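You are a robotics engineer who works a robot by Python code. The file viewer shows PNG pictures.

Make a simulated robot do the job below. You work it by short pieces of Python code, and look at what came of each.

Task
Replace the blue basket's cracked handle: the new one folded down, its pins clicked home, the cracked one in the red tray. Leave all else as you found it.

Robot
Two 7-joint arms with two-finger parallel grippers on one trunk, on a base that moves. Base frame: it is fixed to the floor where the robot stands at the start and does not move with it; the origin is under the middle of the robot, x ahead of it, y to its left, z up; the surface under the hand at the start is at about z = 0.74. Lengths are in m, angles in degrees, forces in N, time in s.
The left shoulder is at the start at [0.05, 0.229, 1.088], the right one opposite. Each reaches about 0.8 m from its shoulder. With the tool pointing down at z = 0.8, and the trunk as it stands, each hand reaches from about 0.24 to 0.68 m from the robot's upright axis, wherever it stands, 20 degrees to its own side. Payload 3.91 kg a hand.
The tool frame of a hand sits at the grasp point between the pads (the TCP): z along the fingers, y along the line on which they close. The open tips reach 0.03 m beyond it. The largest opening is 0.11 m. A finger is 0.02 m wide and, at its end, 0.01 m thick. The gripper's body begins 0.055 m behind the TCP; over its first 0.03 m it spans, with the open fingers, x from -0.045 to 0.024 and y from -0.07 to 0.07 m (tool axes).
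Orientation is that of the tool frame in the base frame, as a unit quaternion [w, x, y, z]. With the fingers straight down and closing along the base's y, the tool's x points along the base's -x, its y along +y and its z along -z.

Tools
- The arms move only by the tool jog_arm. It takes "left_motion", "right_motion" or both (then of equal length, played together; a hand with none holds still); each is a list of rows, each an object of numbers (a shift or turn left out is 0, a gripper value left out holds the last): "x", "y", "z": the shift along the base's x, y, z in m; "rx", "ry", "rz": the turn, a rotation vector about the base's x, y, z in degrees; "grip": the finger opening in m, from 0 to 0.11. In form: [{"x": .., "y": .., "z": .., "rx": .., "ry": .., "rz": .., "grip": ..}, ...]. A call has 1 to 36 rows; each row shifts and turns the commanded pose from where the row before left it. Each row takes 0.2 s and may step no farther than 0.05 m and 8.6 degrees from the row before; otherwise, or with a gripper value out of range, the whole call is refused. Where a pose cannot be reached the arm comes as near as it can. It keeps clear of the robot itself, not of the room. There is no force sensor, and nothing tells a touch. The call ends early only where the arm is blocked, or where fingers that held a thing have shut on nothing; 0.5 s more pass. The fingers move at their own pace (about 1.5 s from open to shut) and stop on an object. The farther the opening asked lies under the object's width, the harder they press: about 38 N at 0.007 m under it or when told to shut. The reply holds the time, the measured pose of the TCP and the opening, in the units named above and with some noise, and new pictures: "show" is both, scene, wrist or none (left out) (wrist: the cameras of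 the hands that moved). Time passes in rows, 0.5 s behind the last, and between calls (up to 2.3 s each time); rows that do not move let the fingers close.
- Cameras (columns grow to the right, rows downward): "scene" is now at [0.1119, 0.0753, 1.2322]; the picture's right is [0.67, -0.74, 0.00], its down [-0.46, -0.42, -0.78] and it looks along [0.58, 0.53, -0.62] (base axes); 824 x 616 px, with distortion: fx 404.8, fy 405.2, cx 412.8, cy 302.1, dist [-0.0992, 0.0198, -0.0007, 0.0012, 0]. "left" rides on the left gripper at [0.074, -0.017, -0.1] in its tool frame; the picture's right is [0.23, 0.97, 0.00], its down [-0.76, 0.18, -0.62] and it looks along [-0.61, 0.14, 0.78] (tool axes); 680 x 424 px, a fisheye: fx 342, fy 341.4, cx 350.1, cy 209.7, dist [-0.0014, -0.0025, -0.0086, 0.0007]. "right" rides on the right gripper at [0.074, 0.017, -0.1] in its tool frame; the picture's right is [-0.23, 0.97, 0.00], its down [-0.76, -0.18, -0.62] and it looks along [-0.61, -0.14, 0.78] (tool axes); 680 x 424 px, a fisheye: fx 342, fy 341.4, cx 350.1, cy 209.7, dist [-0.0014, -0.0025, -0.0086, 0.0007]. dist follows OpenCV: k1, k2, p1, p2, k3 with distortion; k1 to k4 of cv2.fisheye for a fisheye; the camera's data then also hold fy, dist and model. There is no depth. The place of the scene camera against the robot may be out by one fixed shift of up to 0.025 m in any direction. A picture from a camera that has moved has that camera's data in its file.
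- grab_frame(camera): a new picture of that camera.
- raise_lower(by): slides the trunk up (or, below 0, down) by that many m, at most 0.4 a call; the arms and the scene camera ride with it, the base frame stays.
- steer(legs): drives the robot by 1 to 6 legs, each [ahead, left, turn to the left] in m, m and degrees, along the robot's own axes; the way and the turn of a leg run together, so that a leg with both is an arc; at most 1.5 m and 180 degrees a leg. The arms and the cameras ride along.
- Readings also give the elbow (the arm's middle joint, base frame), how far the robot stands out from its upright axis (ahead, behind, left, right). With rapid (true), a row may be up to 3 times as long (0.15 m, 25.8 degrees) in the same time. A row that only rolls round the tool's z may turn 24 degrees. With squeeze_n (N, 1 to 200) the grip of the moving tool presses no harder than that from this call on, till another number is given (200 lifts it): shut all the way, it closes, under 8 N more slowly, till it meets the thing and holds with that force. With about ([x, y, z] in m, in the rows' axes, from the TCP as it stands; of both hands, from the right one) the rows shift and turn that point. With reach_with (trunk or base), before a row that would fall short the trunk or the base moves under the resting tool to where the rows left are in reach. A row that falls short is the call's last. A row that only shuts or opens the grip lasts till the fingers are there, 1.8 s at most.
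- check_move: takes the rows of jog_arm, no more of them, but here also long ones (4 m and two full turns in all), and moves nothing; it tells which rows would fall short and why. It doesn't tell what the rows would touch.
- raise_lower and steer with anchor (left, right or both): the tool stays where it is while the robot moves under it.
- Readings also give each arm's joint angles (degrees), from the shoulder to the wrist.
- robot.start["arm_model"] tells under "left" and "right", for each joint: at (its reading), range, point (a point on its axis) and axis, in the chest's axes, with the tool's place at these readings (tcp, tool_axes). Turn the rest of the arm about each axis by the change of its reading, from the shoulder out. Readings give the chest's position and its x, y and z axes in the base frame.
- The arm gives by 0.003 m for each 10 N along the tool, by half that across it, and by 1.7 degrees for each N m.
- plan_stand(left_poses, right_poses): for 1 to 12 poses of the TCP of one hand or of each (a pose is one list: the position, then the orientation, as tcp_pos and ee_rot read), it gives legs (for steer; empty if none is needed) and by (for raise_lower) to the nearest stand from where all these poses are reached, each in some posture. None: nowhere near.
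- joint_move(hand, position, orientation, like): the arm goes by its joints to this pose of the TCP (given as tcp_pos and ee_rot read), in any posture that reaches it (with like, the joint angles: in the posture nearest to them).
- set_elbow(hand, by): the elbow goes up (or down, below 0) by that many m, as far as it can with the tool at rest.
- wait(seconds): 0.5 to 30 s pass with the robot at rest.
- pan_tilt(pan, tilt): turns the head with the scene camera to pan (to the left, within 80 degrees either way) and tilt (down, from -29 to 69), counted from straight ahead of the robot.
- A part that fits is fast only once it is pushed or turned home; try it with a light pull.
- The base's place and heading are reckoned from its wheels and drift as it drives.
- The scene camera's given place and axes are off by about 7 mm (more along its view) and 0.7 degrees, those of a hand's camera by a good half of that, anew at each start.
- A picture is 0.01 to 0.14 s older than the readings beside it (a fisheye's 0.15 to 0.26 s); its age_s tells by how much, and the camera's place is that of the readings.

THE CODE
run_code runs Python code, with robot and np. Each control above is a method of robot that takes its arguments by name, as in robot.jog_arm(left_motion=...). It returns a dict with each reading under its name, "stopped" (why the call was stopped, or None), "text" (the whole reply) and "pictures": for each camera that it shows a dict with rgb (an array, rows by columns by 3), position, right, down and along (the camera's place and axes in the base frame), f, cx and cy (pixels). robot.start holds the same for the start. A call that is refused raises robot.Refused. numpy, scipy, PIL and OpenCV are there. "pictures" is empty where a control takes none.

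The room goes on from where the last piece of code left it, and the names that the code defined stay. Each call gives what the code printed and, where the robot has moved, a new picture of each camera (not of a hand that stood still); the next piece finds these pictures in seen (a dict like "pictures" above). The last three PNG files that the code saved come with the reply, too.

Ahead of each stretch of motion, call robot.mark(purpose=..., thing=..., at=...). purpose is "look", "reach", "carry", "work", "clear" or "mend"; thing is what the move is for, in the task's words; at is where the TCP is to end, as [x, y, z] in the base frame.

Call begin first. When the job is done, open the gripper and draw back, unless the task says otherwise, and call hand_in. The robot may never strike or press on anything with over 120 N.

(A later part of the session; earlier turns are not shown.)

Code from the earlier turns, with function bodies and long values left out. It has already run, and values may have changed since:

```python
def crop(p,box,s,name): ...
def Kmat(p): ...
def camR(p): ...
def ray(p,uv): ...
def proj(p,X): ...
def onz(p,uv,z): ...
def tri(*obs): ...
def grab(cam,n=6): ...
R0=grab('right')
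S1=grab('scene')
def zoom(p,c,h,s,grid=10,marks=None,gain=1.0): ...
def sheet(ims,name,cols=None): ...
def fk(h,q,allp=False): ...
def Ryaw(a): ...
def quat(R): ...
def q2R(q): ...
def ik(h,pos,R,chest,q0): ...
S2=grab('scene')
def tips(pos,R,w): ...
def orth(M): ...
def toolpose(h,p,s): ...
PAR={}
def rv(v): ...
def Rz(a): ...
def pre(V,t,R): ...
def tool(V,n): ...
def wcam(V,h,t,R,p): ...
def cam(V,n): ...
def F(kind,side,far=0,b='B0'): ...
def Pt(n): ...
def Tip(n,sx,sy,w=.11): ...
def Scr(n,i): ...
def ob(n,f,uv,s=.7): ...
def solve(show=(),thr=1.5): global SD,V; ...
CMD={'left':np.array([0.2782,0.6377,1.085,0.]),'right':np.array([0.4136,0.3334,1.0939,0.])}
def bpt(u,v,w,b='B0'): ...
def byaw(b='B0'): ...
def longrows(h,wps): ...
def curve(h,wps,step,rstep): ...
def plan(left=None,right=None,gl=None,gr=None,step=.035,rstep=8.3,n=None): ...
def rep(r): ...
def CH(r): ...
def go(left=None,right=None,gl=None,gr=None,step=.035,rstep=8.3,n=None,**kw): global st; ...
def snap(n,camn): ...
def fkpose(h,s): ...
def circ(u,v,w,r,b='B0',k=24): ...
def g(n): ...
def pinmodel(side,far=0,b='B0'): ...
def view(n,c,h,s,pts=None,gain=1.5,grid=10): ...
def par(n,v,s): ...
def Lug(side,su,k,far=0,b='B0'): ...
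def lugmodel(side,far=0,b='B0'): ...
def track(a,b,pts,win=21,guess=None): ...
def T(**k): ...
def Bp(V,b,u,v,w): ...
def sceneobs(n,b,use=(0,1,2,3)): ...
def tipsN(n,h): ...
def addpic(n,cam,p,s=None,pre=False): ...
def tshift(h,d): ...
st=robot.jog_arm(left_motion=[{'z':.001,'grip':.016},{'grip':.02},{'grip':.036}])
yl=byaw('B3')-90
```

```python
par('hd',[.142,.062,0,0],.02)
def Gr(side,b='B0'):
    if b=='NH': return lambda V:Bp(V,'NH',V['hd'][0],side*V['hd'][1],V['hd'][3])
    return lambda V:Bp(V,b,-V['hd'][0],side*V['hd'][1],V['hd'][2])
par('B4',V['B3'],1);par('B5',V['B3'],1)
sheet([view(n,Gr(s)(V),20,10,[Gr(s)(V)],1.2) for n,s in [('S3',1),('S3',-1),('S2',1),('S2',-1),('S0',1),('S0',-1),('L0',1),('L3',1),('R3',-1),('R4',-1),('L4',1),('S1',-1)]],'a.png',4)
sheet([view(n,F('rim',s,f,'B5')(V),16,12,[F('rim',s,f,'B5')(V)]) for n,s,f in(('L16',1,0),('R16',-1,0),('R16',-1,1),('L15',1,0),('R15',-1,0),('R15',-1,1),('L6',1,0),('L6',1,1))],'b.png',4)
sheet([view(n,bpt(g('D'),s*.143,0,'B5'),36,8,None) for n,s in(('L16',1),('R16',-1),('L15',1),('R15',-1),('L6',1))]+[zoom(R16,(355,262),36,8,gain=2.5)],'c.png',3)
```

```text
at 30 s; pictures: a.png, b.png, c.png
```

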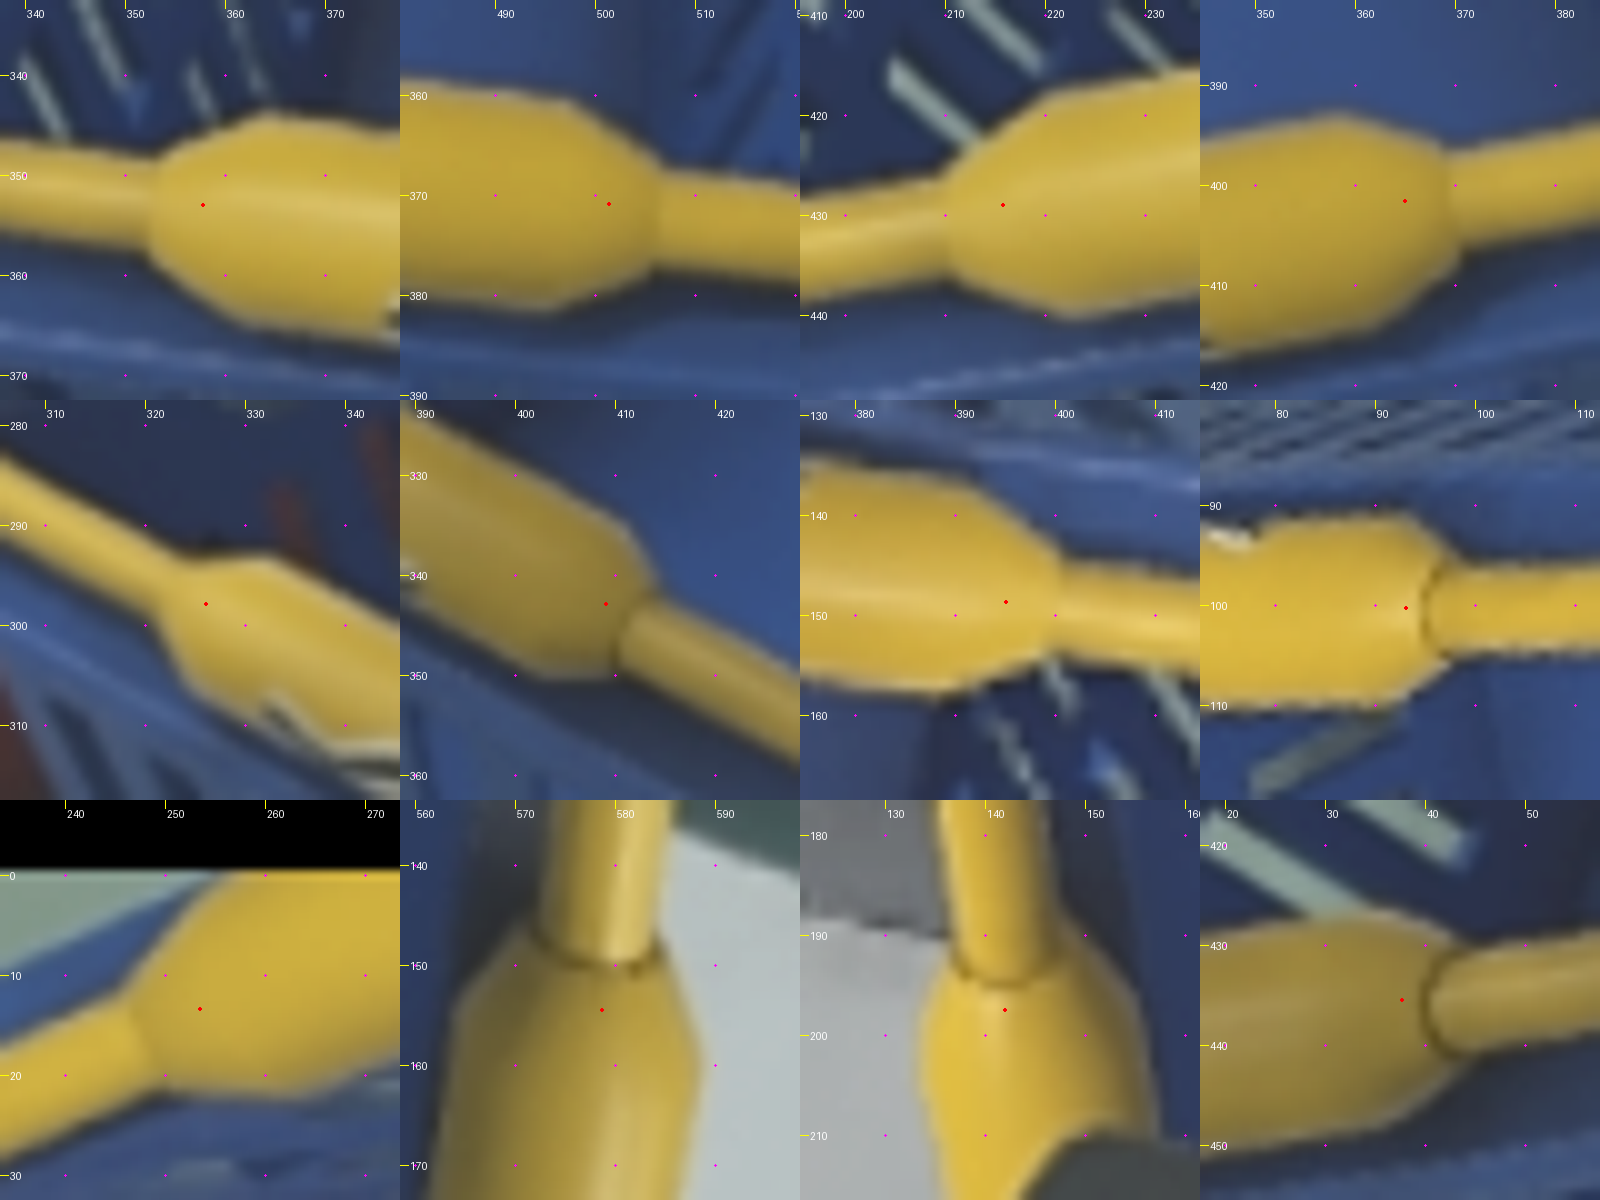

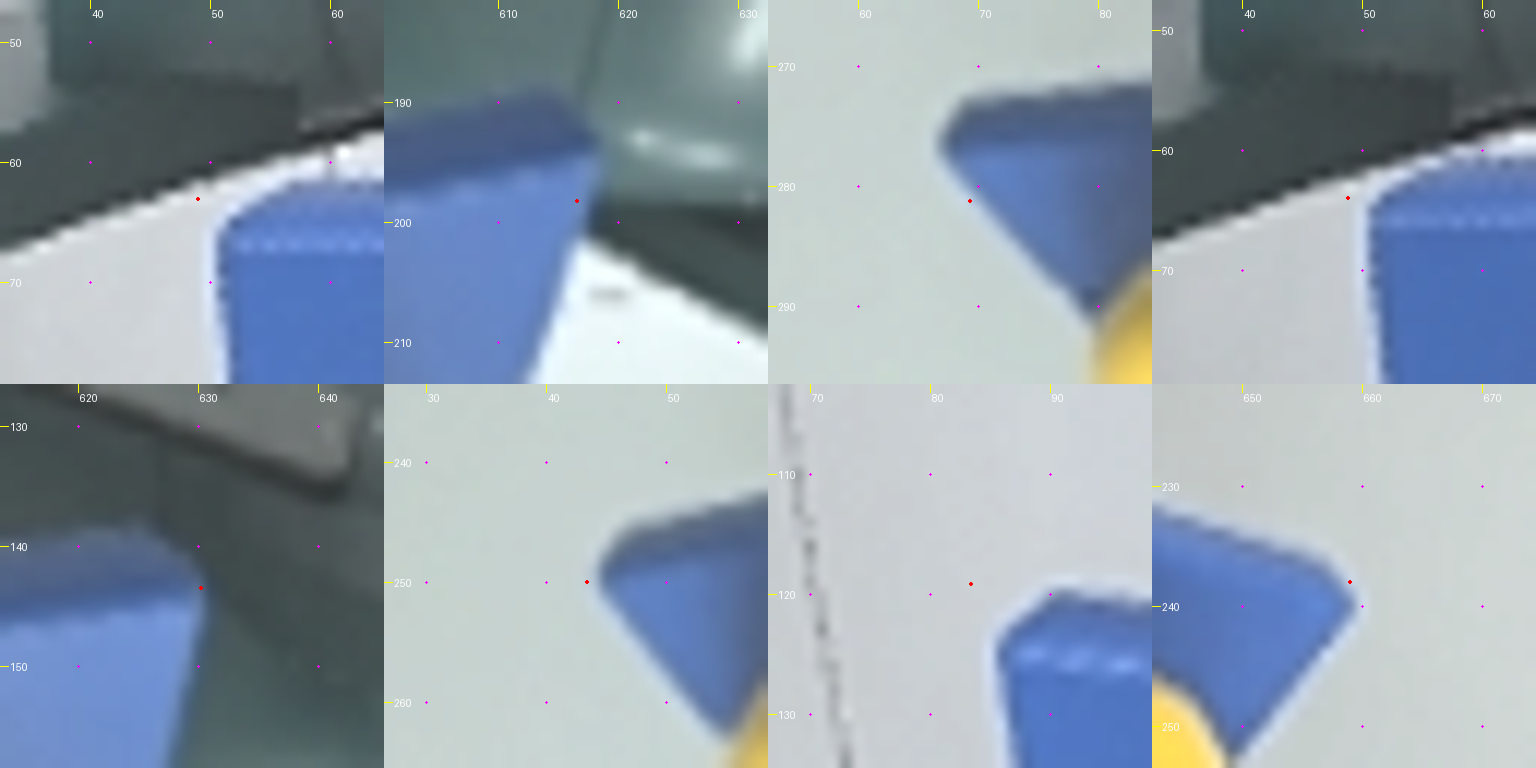

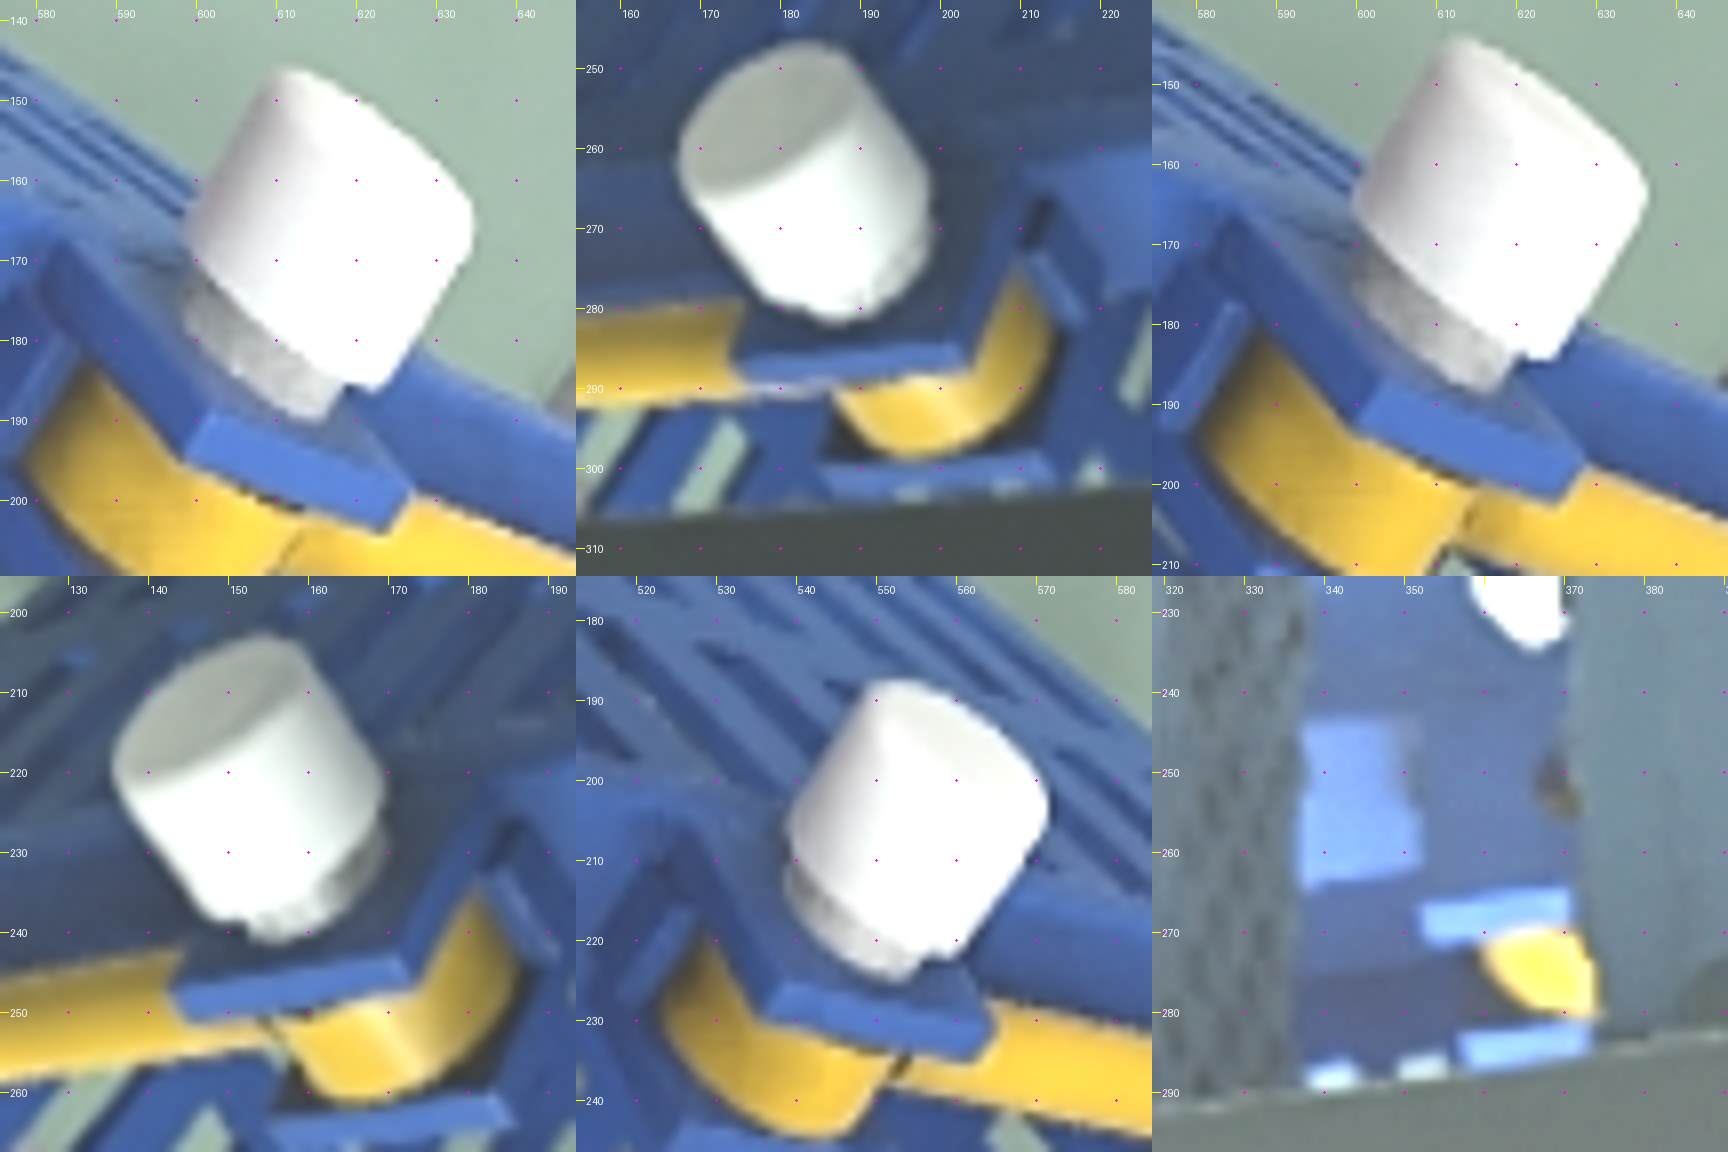

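```python
for n in('L4','R4','L5','R10','L9'): PAR['n_'+n][2]=np.array([.0015]*3+[.004]*3)
for (n,s),uv in zip([('S3',1),('S3',-1),('S2',1),('S2',-1),('S0',1),('S0',-1),('L0',1),('L3',1),('R3',-1),('R4',-1),('L4',1),('S1',-1)],
  [(352.7,353),(506.5,372.2),(209.7,431),(370,401.2),(322.2,296.3),(412.6,346.2),(400.2,148.8),(97.7,100.6),(247.5,16.8),(578.5,147.7),(141.7,191.7),(43.7,435.8)]): ob(n,Gr(s),uv)
for n,s,uv in [('S3',1,(712.7,404.8)),('S3',-1,(805,414.6)),('S1',1,(392.5,389.8)),('S1',-1,(480.5,373)),('S2',1,(573.8,365.7)),('S2',-1,(646.2,350)),('R0',1,(299.2,104.2)),('R0',-1,(217.8,132.8))]: ob(n,Gr(s,'NH'),uv)
def Hole(s,b): return lambda V:Bp(V,b,0,s*V['lug'][2],0)
for n,b,k,s,fa,uv in [('L16','B5','rim',1,0,(50.3,66.7)),('R16','B5','rim',-1,0,(618.7,194.3)),('R16','B5','rim',-1,1,(66.3,276.8)),('L15','B4','rim',1,0,(50.3,65.5)),('R15','B4','rim',-1,0,(631,143.7)),('R15','B4','rim',-1,1,(44,250)),('L6','B1','rim',1,0,(85.3,124.6)),('L6','B1','rim',1,1,(659.7,239.8)),
 ('L16','B5','head',1,1,(616.5,166)),('R16','B5','head',-1,1,(183,263.5)),('L15','B4','head',1,1,(618,164)),('R15','B4','head',-1,1,(152.5,220.8)),('L6','B1','head',1,1,(555.3,204.8))]: ob(n,F(k,s,fa,b),uv,.6)
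ob('L15',Hole(1,'B4'),(389.8,113.2),.4);ob('L16',Hole(1,'B5'),(389.3,115.7),.4)
for n,b,s,fa,l in [('L16','B5',1,1,[(-1,0,(602,188.2)),(1,0,(627.6,198.6)),(-1,1,(597.8,194.7)),(1,1,(624,204.5))]),('L15','B4',1,1,[(-1,0,(603.5,186)),(1,0,(629,197)),(-1,1,(599.3,192.7)),(1,1,(625.3,203))]),
 ('R16','B5',-1,1,[(1,0,(173,286)),(-1,0,(202,284.2)),(1,1,(176,289.5)),(-1,1,(204.3,288)),(1,2,(185,299.8)),(-1,2,(212.6,297.8))]),
 ('R15','B4',-1,1,[(1,0,(142.3,246.7)),(-1,0,(171.3,242.5)),(1,1,(145.3,251.3)),(-1,1,(173.8,247.2)),(1,2,(154.5,263.7)),(-1,2,(183.5,260))]),
 ('L6','B1',1,1,[(-1,0,(538,224.5)),(1,0,(565.5,230.2)),(-1,1,(535.3,229.6)),(1,1,(562.7,235.5))]),
 ('L15','B4',1,0,[(-1,0,(359.7,116.2)),(1,0,(424.3,131)),(-1,1,(357.3,127.2)),(1,1,(421,141.3)),(-1,2,(349.8,151.2))]),
 ('L16','B5',1,0,[(-1,0,(359,119)),(1,0,(423.6,133.4)),(-1,1,(356.7,129.8)),(1,1,(420.3,143.6)),(-1,2,(349.3,154))]),
 ('R16','B5',-1,0,[(1,0,(351.7,266.3)),(1,1,(352.8,271.3)),(1,2,(357,282.7))]),('R15','B4',-1,0,[(1,2,(341.3,236.6)),(1,3,(342.5,242.3))])]:
    for su,k,uv in l: ob(n,Lug(s,su,k,fa,b),uv,.7)
sceneobs('S15','B4',(0,1,2));sceneobs('S16','B5',(0,1,2))
import time; t0=time.time()
solve(['B0','B1','B4','B5','We','Wh','Wf','D','A','Wr','hr','H','lug','NH','hd','m_left','m_right','tipz','n_L6','n_L15','n_R15','n_L16','n_R16']); print(time.time()-t0)
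t,R=tool(V,'R15'); print('pin head in right tool',R.T@(F('head',-1,0,'B4')(V)-t))
t,R=tool(V,'L6'); print('pin head in left tool',R.T@(F('head',1,0,'B1')(V)-t))
print('card',T(S1=(257,371),S0=(557,395),R0=(450,120)),T(S1=(216,167),S2=(415,153),S3=(604,134)),T(S1=(513,326),S2=(656,308)))
```

```text
[[-2.125   1.375   0.9748]
 [-2.125   1.25    0.9949]
 [-2.      0.875   0.9937]
 [-7.25    2.      0.721 ]]
[[-1.625   1.25    0.9818]
 [-1.375   2.375   0.9949]
 [-1.375   1.      0.9926]
 [-7.625   2.125   0.7231]]
res S0 [528.  298.5] [1.  1.5]
res S1 [152.5 309. ] [2.8 0.4]
res R0 [552. 137.] [-2.7 -0.7]
res R3 [537.3 117.2] [-1.7 -0.3]
res S3 [509.  440.3] [-1.7  0. ]
rms 0.4346838208961865
B0 [0.4787 0.3508 0.94   0.0829] [0.0003 0.0003 0.0006 0.0013]
B1 [0.4784 0.3508 0.9413 0.0851] [0.0003 0.0003 1.     0.0014]
B4 [0.4771 0.3525 0.9413 0.0825] [0.0003 0.0003 1.     0.0014]
B5 [0.477  0.3506 0.9413 0.0778] [0.0003 0.0003 1.     0.0014]
We [0.1321] [0.0002]
Wh [0.1504] [0.0002]
Wf [0.1563] [0.0002]
D [0.1083] [0.0002]
A [0.1515] [0.0002]
Wr [0.1396] [0.0002]
hr [0.0108] [0.0002]
H [0.1998] [0.0008]
lug [0.0108 0.0082 0.1406 0.1371 0.1277 0.1242] [0.     0.0001 0.0002 0.0002 0.0002 0.0002]
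NH [ 0.349  -0.1134  0.7478  0.077 ] [0.0008 0.0007 0.0011 0.0023]
hd [ 0.1421  0.0668 -0.0008  0.0014] [0.0003 0.0002 0.0004 0.0008]
m_left [-0.004  -0.006  -0.0025  0.0027 -0.0061  0.0027] [0.0003 0.0002 0.0006 0.0009 0.0017 0.0011]
m_right [ 0.002   0.0008  0.003   0.0054  0.0007 -0.0029] [0.0003 0.0001 0.0006 0.0008 0.0017 0.0011]
tipz [0.03] [0.0005]
n_L6 [-0.0004  0.     -0.0004  0.0001  0.0004 -0.0015] [0.0004 0.0003 0.0003 0.0015 0.0013 0.0012]
n_L15 [-0.0004  0.0005  0.0003 -0.      0.0005  0.0001] [0.0003 0.0003 0.0003 0.0015 0.0012 0.0012]
n_R15 [ 0.0004 -0.0005  0.0003 -0.0001 -0.0003 -0.0008] [0.0003 0.0003 0.0003 0.0015 0.0012 0.0012]
n_L16 [ 0.      0.0001  0.0002  0.0001  0.0002 -0.001 ] [0.0003 0.0003 0.0003 0.0015 0.0012 0.0012]
n_R16 [-0.0004  0.0011  0.0007  0.0005 -0.0002  0.0006] [0.0004 0.0004 0.0003 0.0015 0.0012 0.0012]
4.0699827671051025
pin head in right tool [-0.003   0.0003  0.0229]
pin head in left tool [-0.0032 -0.0002  0.0259]
card (array([0.5559, 0.1665, 0.7411]), [array([ 0.4, -0.7]), array([-1. , -0.3]), array([-0.6, -0.3])]) (array([0.7031, 0.178 , 1.0036]), [array([0.1, 0.5]), array([-0.1, -0.5]), array([ 0.1, -0. ])]) (array([ 0.5908, -0.2533,  0.7406]), [array([-0. , -0.3]), array([0. , 0.3])])
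at 30 s; pictures: none, as the robot has not moved
```

```python
yl=byaw('B5')-90; yr=CMD['right'][3]
def tray(u,v,z): return np.array([.4185,.763,z])+Rz(np.radians(5.1))@np.array([u,v,0])
for v in(0,.03):
    Lw=[[*bpt(0,.107,.04,'B5'),yl],[*bpt(-.08,.06,.062,'B5'),yl],[*bpt(-.142,v,.055,'B5'),yl],[*bpt(-.142,v,.0225,'B5'),yl],[*bpt(-.142,v,.07,'B5'),yl],[*tray(-.07,v,1.01),yl],[*tray(-.07,v,.777),yl]]
    print(robot.check_move(left_motion=longrows('left',Lw))['text'])
    q=np.array(st['left_joint angles'])
    for w in Lw: q,e=ik('left',np.array(w[:3]),Ryaw(w[3]),CH(st),q); print(q.round(0),round(e,1),(fk('left',q,True)[2][3]+CH(st)).round(2))
```

```text
left hand would fall short: row 3, 4, 5 (row 3: joint 1, 2 at its end (1 is at the shoulder); short by 0.038 m and 0.0 degrees; another posture of the arm reaches the last pose; with reach_with the robot looks for a place from which the rows are in reach)
[-51. 147.  51.  98. 121. -73. -36.] 0.0 [0.27 0.67 1.25]
[-48. 147.  60. 112. 121. -75. -20.] 0.0 [0.26 0.66 1.26]
[-66. 147.  85. 122. 111. -82.   1.] 16.0 [0.3  0.66 1.2 ]
[-66. 147.  79. 124. 108. -76.   2.] 17.9 [0.3  0.66 1.2 ]
[-66. 147.  87. 121. 112. -85.   1.] 15.8 [0.3  0.66 1.2 ]
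[ -66.   91.   86.  105.   96. -110.  -69.] 0.0 [0.07 0.82 1.1 ]
[-66.  92.  42. 104.  85. -67. -68.] 0.0 [0.08 0.82 1.09]
every row is in reach
[-51. 147.  51.  98. 121. -73. -36.] 0.0 [0.27 0.67 1.25]
[-48. 147.  60. 112. 121. -75. -20.] 0.0 [0.26 0.66 1.26]
[-57. 147.  75. 122. 115. -80.  -2.] 0.0 [0.28 0.66 1.23]
[-63. 147.  75. 124. 109. -78.   0.] 0.0 [0.29 0.66 1.21]
[-58. 146.  79. 121. 116. -83.  -2.] 0.0 [0.28 0.66 1.23]
[ -59.   90.   79.  101.   94. -110.  -75.] 0.0 [0.07 0.82 1.09]
[-66.  90.  43. 100.  86. -68. -75.] 0.0 [0.07 0.82 1.08]
at 30 s; pictures: scene
```

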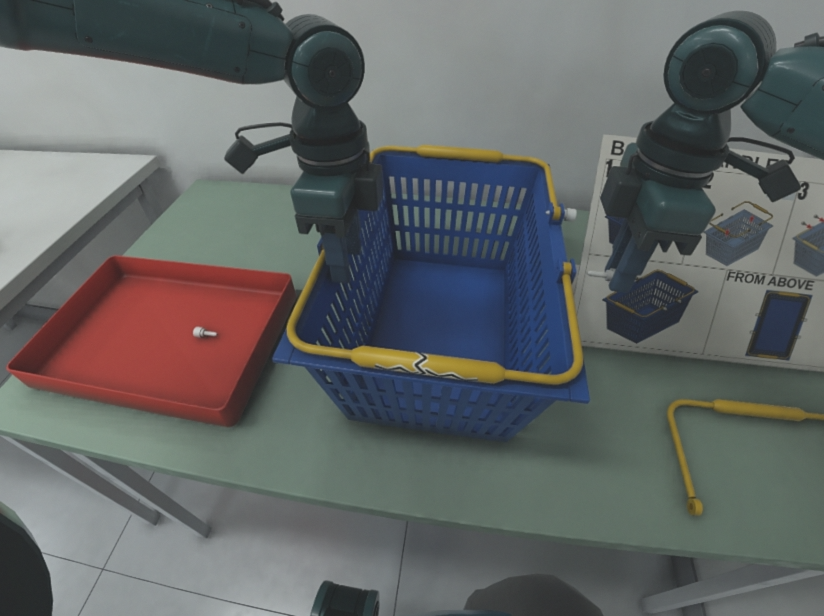

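```python
v=.042
Lw=[[*bpt(-.003,.107,.04,'B5'),yl],[*bpt(-.075,.075,.06,'B5'),yl],[*bpt(-.14,v+.001,.055,'B5'),yl],[*bpt(-.142,v,.0228,'B5'),yl]]
Rw=[[.465,.11,.92,yr],[.442,.091,.83,yr],[.44,.09,.775,yr]]
print(robot.check_move(**plan(left=Lw,right=Rw,step=.025)[0])['text'])
robot.mark(purpose='carry',thing='right pin (lay it by on the table); left hand reaches the cracked handle',at=[.44,.09,.77])
go(left=Lw,right=Rw,step=.025)
go(right=[[.44,.09,.7695,yr]],step=.003)
```

```text
every row is in reach
t 32.5 stopped None chest [-0.0012, 0.2809, 1.0892]
left cmd [  0.3321   0.3814   0.9628 -85.5403] err mm [ 0.5 -0.8 -1.2] fk [-0.1 -0.7 -1. ] deg [-0.1  0.1  0.3] w 0.0399 [-55.4, 146.7, 66.9, 125.2, 112.7, -72.3, -2.9]
right cmd [ 0.44    0.09    0.775  94.9183] err mm [-2.1 -0.7  0.4] fk [-1.9  0.8  0.2] deg [0.  0.  0.1] w 0.0139 [76.7, 45.1, -95.7, 103.6, 77.0, -77.5, -34.8]
t 33.3 stopped None chest [-0.0016, 0.2809, 1.0892]
left cmd [  0.3321   0.3814   0.9628 -85.5403] err mm [ 0.3 -0.7 -0.7] fk [ 0.1 -0.7 -0.5] deg [-0.1 -0.1  0.3] w 0.0399 [-55.3, 146.7, 66.9, 125.2, 112.7, -72.3, -2.9]
right cmd [ 0.44    0.09    0.7695 94.9183] err mm [-2.4  0.2  1. ] fk [-1.   0.4  1.9] deg [0.2 0.  0.1] w 0.0139 [76.3, 45.0, -95.8, 103.1, 76.8, -77.0, -35.0]
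at 33 s; pictures: scene, right, left
```

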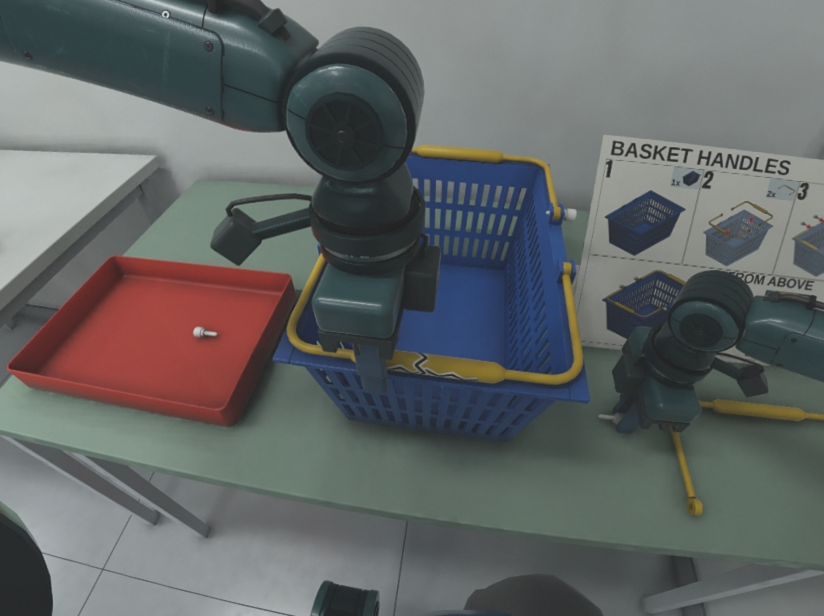

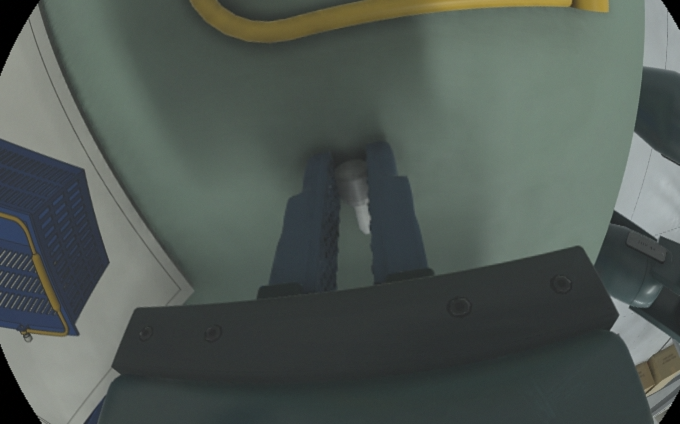

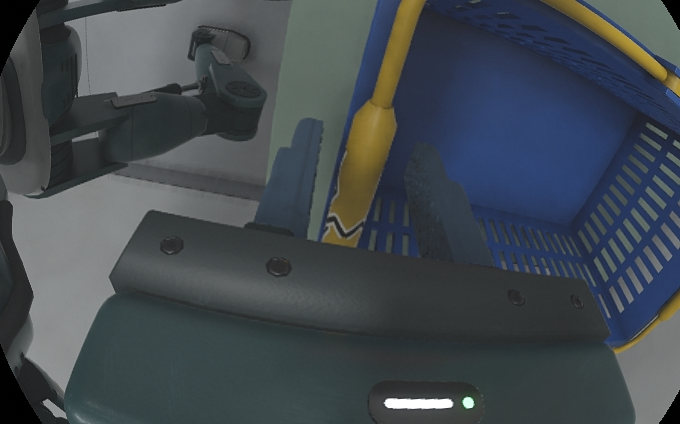

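```python
snap('L17','left');snap('R17','right');snap('S17','scene')
robot.mark(purpose='reach',thing='cracked handle (grip it); right hand lets go of its pin',at=CMD['left'][:3].tolist())
st=robot.jog_arm(right_motion=[{'z':.0015,'grip':.016},{'grip':.02},{'grip':.036},{'x':0.0}],left_motion=[{'grip':0.0},{'x':0.0},{'x':0.0},{'x':0.0}]); CMD['right'][2]+=.0015; rep(st)
RPICK=CMD['right'].copy()
```

```text
t 34.4 stopped None chest [-0.0012, 0.2809, 1.0891]
left cmd [  0.3321   0.3814   0.9628 -85.5403] err mm [ 0.4 -0.7 -1.5] fk [ 0.2 -0.6 -1. ] deg [-0.1  0.1 -0.2] w 0.0163 [-55.4, 146.7, 66.9, 125.2, 112.6, -72.3, -3.3]
right cmd [ 0.44    0.09    0.771  94.9183] err mm [-2.1  0.3 -1.6] fk [-1.4  1.  -0.3] deg [0.2 0.  0.1] w 0.0357 [76.2, 44.9, -95.8, 103.1, 76.7, -77.0, -35.0]
at 34 s; pictures: scene, right, left
```

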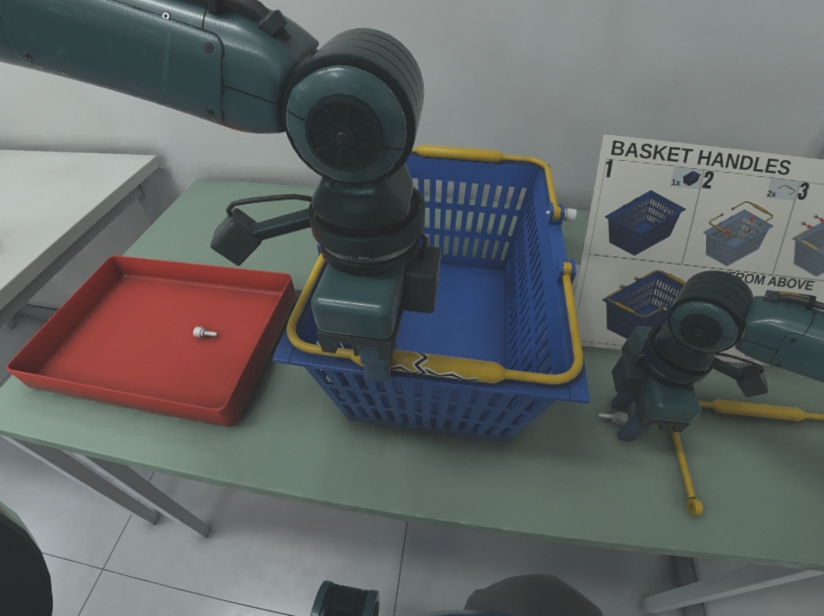

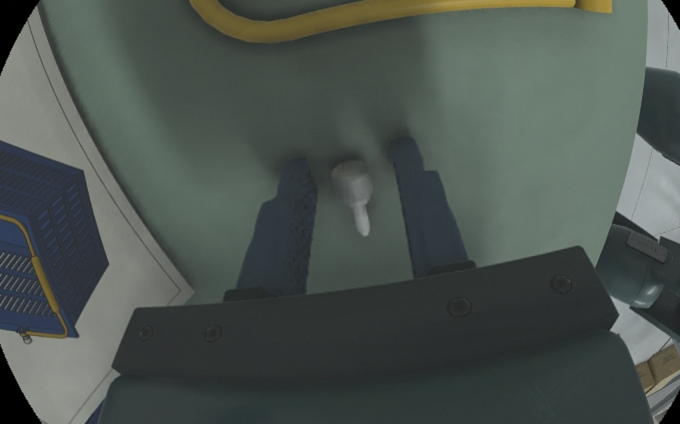

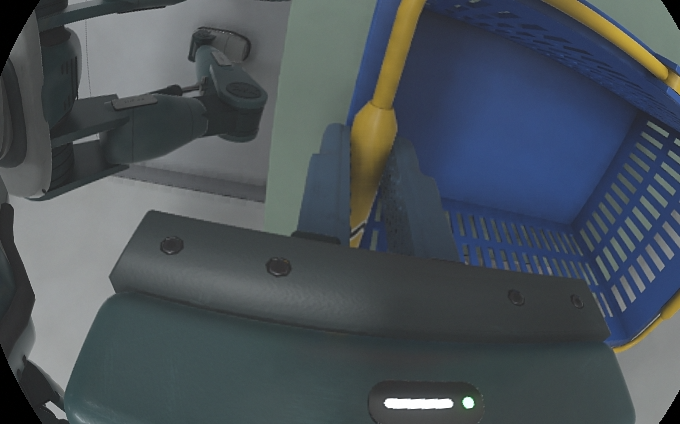

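```python
snap('L18','left');snap('R18','right');snap('S18','scene')
print(track(S17,S18,[(273,358),(588,398),(420,362),(567,268),(348,418)]))
sheet([zoom(R17,(355,195),50,8,gain=1.8),zoom(R18,(355,195),50,8,gain=1.8)],'a.png')
yn=byaw('NH')
for v in (0,):
  for a0,a1 in ((90,-90),(-90,90)):
    Rw=[[.44,.085,.82,yr],[*bpt(.142,v,.07,'NH'),yn+a0],[*bpt(.142,v,.025,'NH'),yn+a0],[.45,-.08,1.0,yn+a0],[.42,0,1.02,yn],[.38,.15,1.02,yn+a1],[*bpt(-.142,-v,.06,'B5'),yn+a1],[*bpt(-.142,-v,.023,'B5'),yn+a1]]
    q=np.array(st['right_joint angles']);prev=CMD['right']
    for w in Rw:
        for a in np.linspace(0,1,7)[1:]:
            ww=prev+(np.array(w)-prev)*a; q,e=ik('right',ww[:3],Ryaw(ww[3]),CH(st),q)
        prev=np.array(w); print(a0,q.round(0),round(e,1),(fk('right',q,True)[2][3]+CH(st)).round(2))
```

```text
[[-0.25    0.      0.9967]
 [ 0.125   0.125   0.9971]
 [ 0.     -0.25    0.9927]
 [ 0.25   -0.125   0.9948]
 [-0.125   0.      0.9983]]
90 [ 81.  47. -93. 106.  81. -82. -35.] 0.0 [ 0.27 -0.16  1.05]
90 [ 81.  61. -92.  86.  86. -80. -69.] 0.0 [ 0.22 -0.21  1.06]
90 [ 77.  59. -94.  83.  85. -74. -70.] 0.0 [ 0.22 -0.2   1.05]
90 [  99.   65.  -84.   97.   96. -104.  -61.] 0.0 [ 0.2  -0.22  1.11]
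90 [ 104.   60.  -85.  108.  102. -104.   45.] 0.0 [ 0.22 -0.21  1.13]
90 [111.  40. -91. 114. 110. -95. 160.] 0.0 [ 0.28 -0.13  1.18]
90 [ 127.    3. -107.  101.  126.  -72.  172.] 0.0 [0.3  0.05 1.27]
90 [ 127.    1. -113.  103.  125.  -65.  172.] 0.0 [0.3  0.06 1.27]
-90 [ 81.  47. -93. 106.  81. -82. -35.] 0.0 [ 0.27 -0.16  1.05]
-90 [ 77.  61. -87.  86.  84. -82. 111.] 0.0 [ 0.21 -0.21  1.05]
-90 [ 73.  59. -88.  83.  83. -76. 110.] 0.0 [ 0.22 -0.2   1.04]
-90 [  95.   65.  -78.   97.   94. -106.  119.] 0.0 [ 0.2  -0.22  1.11]
-90 [  96.   59.  -74.  108.   99. -109.   46.] 0.0 [ 0.22 -0.21  1.11]
-90 [  94.   38.  -71.  114.  102. -108.  -16.] 0.0 [ 0.3  -0.12  1.11]
-90 [  96.    4.  -77.  101.   99. -102.    4.] 0.0 [0.36 0.05 1.13]
-90 [ 92.   5. -81. 103.  95. -99.   4.] 0.0 [0.36 0.04 1.11]
at 34 s; pictures: a.png
```

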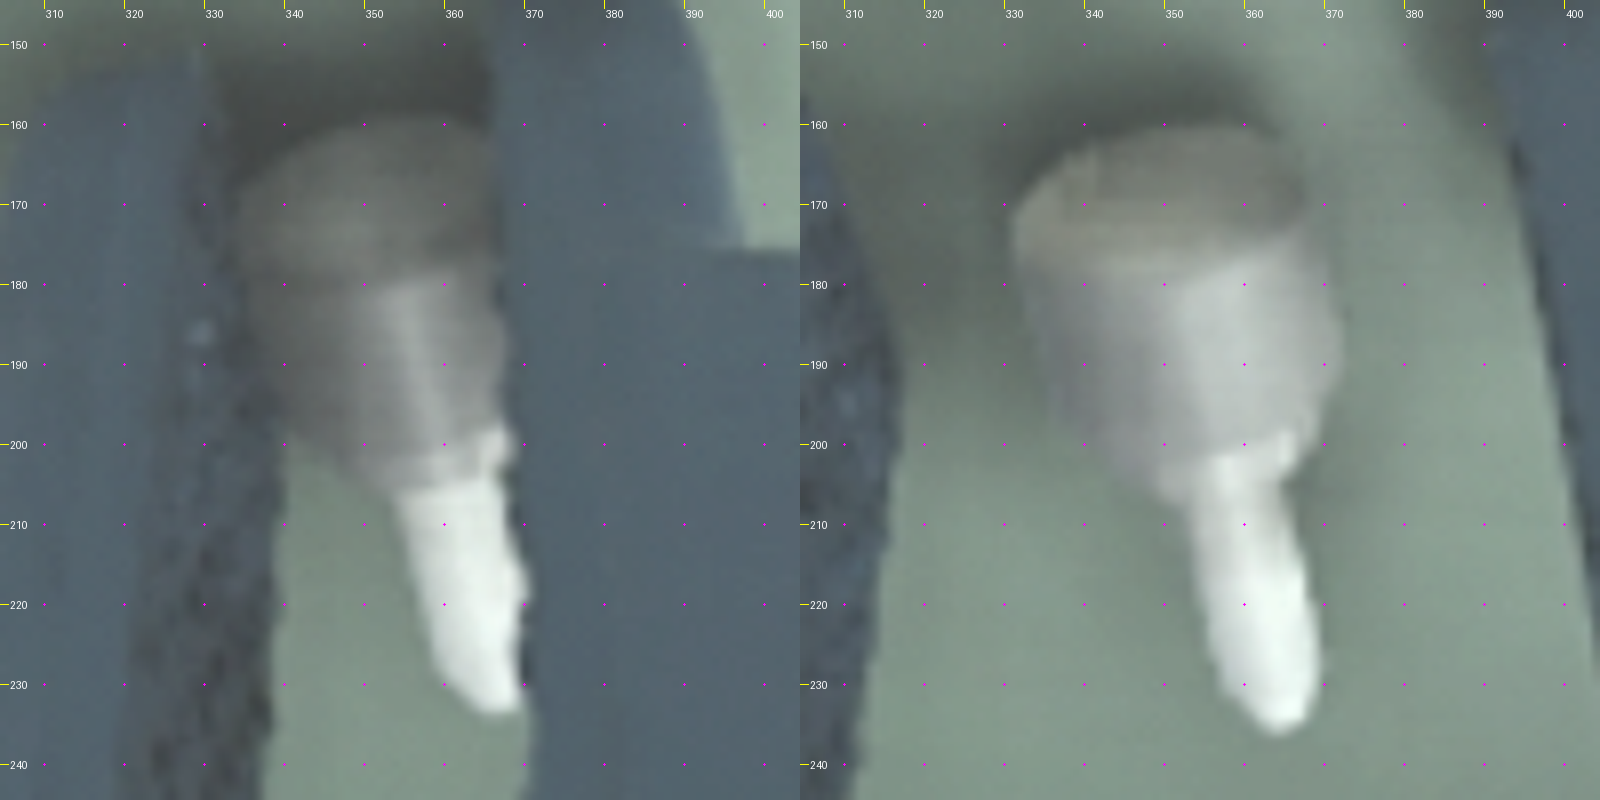

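```python
v=.042
Lw=[[*bpt(-.142,v,.05,'B5'),yl],[*bpt(-.141,v+.012,.068,'B5'),yl],[.338,.60,1.008,yl],[.342,.74,.965,yl],[*tray(-.068,v,.86),yl],[*tray(-.068,v,.786),yl]]
Rw=[[.44,.09,.795,yr-8],[.455,.04,.825,20],[*bpt(.14,v+.004,.068,'NH'),yn-86],[*bpt(.142,v,.055,'NH'),yn-90]]
m,_=plan(left=Lw,right=Rw,step=.03); print(len(m['left_motion']),robot.check_move(**m)['text'])
if 'every row' in robot.check_move(**m)['text']:
    robot.mark(purpose='carry',thing='cracked handle (to the red tray); right hand reaches the new handle',at=tray(-.068,v,.776).tolist())
    go(left=Lw,right=Rw,gr=.04,step=.03)
```

```text
23 every row is in reach
t 39.5 stopped None chest [-0.0002, 0.2804, 1.0876]
left cmd [  0.347    0.7988   0.786  -85.5403] err mm [-0.7 -0.2 -1. ] fk [ 0.1 -0.1  0.2] deg [ 0.   0.  -0.2] w 0.0163 [-53.3, 89.2, 33.1, 98.2, 86.5, -70.0, -77.6]
right cmd [  0.4874  -0.0606   0.8028 -85.5868] err mm [-0.4 -0.2 -0.9] fk [-1.2  1.   0.7] deg [ 0.2  0.1 -0.1] w 0.0397 [74.3, 57.9, -85.3, 89.6, 82.0, -81.4, 117.6]
at 39 s; pictures: scene, right, left
```

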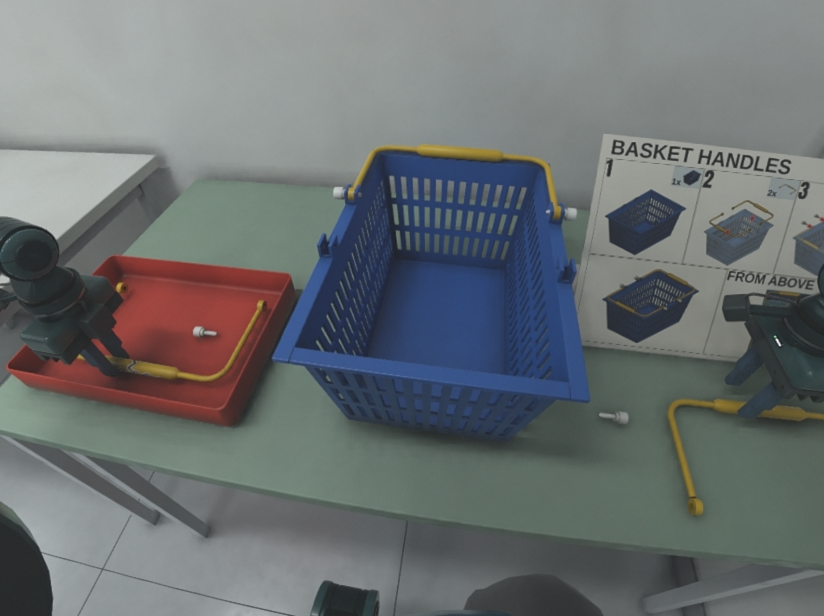

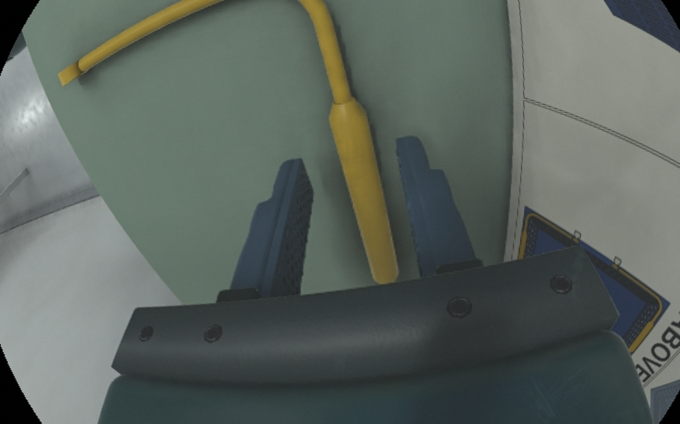

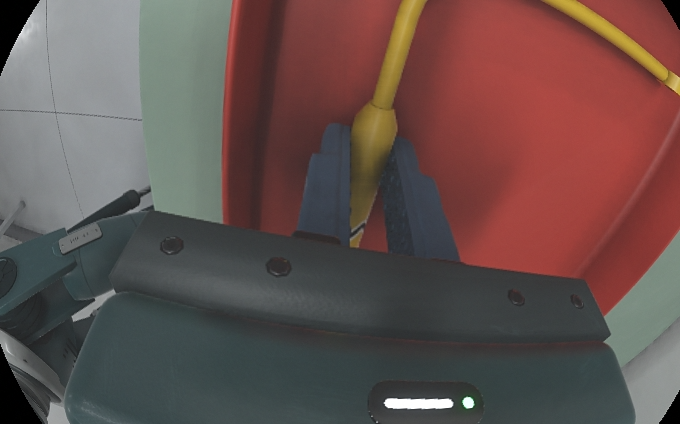

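```python
snap('L19','left');snap('R19','right');snap('S19','scene')
print(st['trunk travel left (down, up)'],S19['position'])
print(track(S18,S19,[(273,358),(588,398),(348,418),(695,506),(203,333),(612,148),(155,158),(570,213)]))
print(track(L18,L19,[(665,78),(383,105)],win=15))
def handle_pts(b,sgn=1):
    L=V['hd'][0];W=g('We');out=[]
    for s in(-1,1):
        out+=[bpt(sgn*u,s*W,0,b) for u in np.arange(.01,.11,.01)]+circ(0,s*(W+.004),0,.008,b,16)+circ(0,s*(W-.004),0,.008,b,16)+[bpt(sgn*L,s*V['hd'][1],V['hd'][3 if sgn>0 else 2],b)]
    out+=[bpt(sgn*L,vv,V['hd'][3 if sgn>0 else 2],b) for vv in np.arange(-.1,.101,.01)]
    return out
hp=handle_pts('NH')
sheet([view('R19',F('neye',1)(V),25,14,hp),view('R19',Gr(1,'NH')(V),25,14,hp),view('R19',(385,268),25,14,hp),view('R18',(590,20),25,14,hp)],'a.png',2)
sheet([view('S19',bpt(0,s*.132,0,'B5'),22,16,lugmodel(s,0,'B5'),2) for s in(1,-1)]+[zoom(L18,(658,78),22,16),zoom(L19,(658,78),22,16)],'b.png',2)
```

```text
[-0.308, 0.195] [0.1298 0.3056 1.2179]
[[-0.25   -0.75    0.9905]
 [ 0.25   -0.625   0.9865]
 [-0.125  -0.625   0.9861]
 [ 0.5    -0.25    0.9935]
 [-0.125  -0.5     0.9868]
 [ 0.25   -0.625   0.995 ]
 [-0.25   -0.375   0.9959]
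 [ 0.25   -0.625   0.9927]]
[[-0.375   0.375   0.8473]
 [ 0.5     0.375   0.8962]]
at 39 s; pictures: a.png, b.png
```

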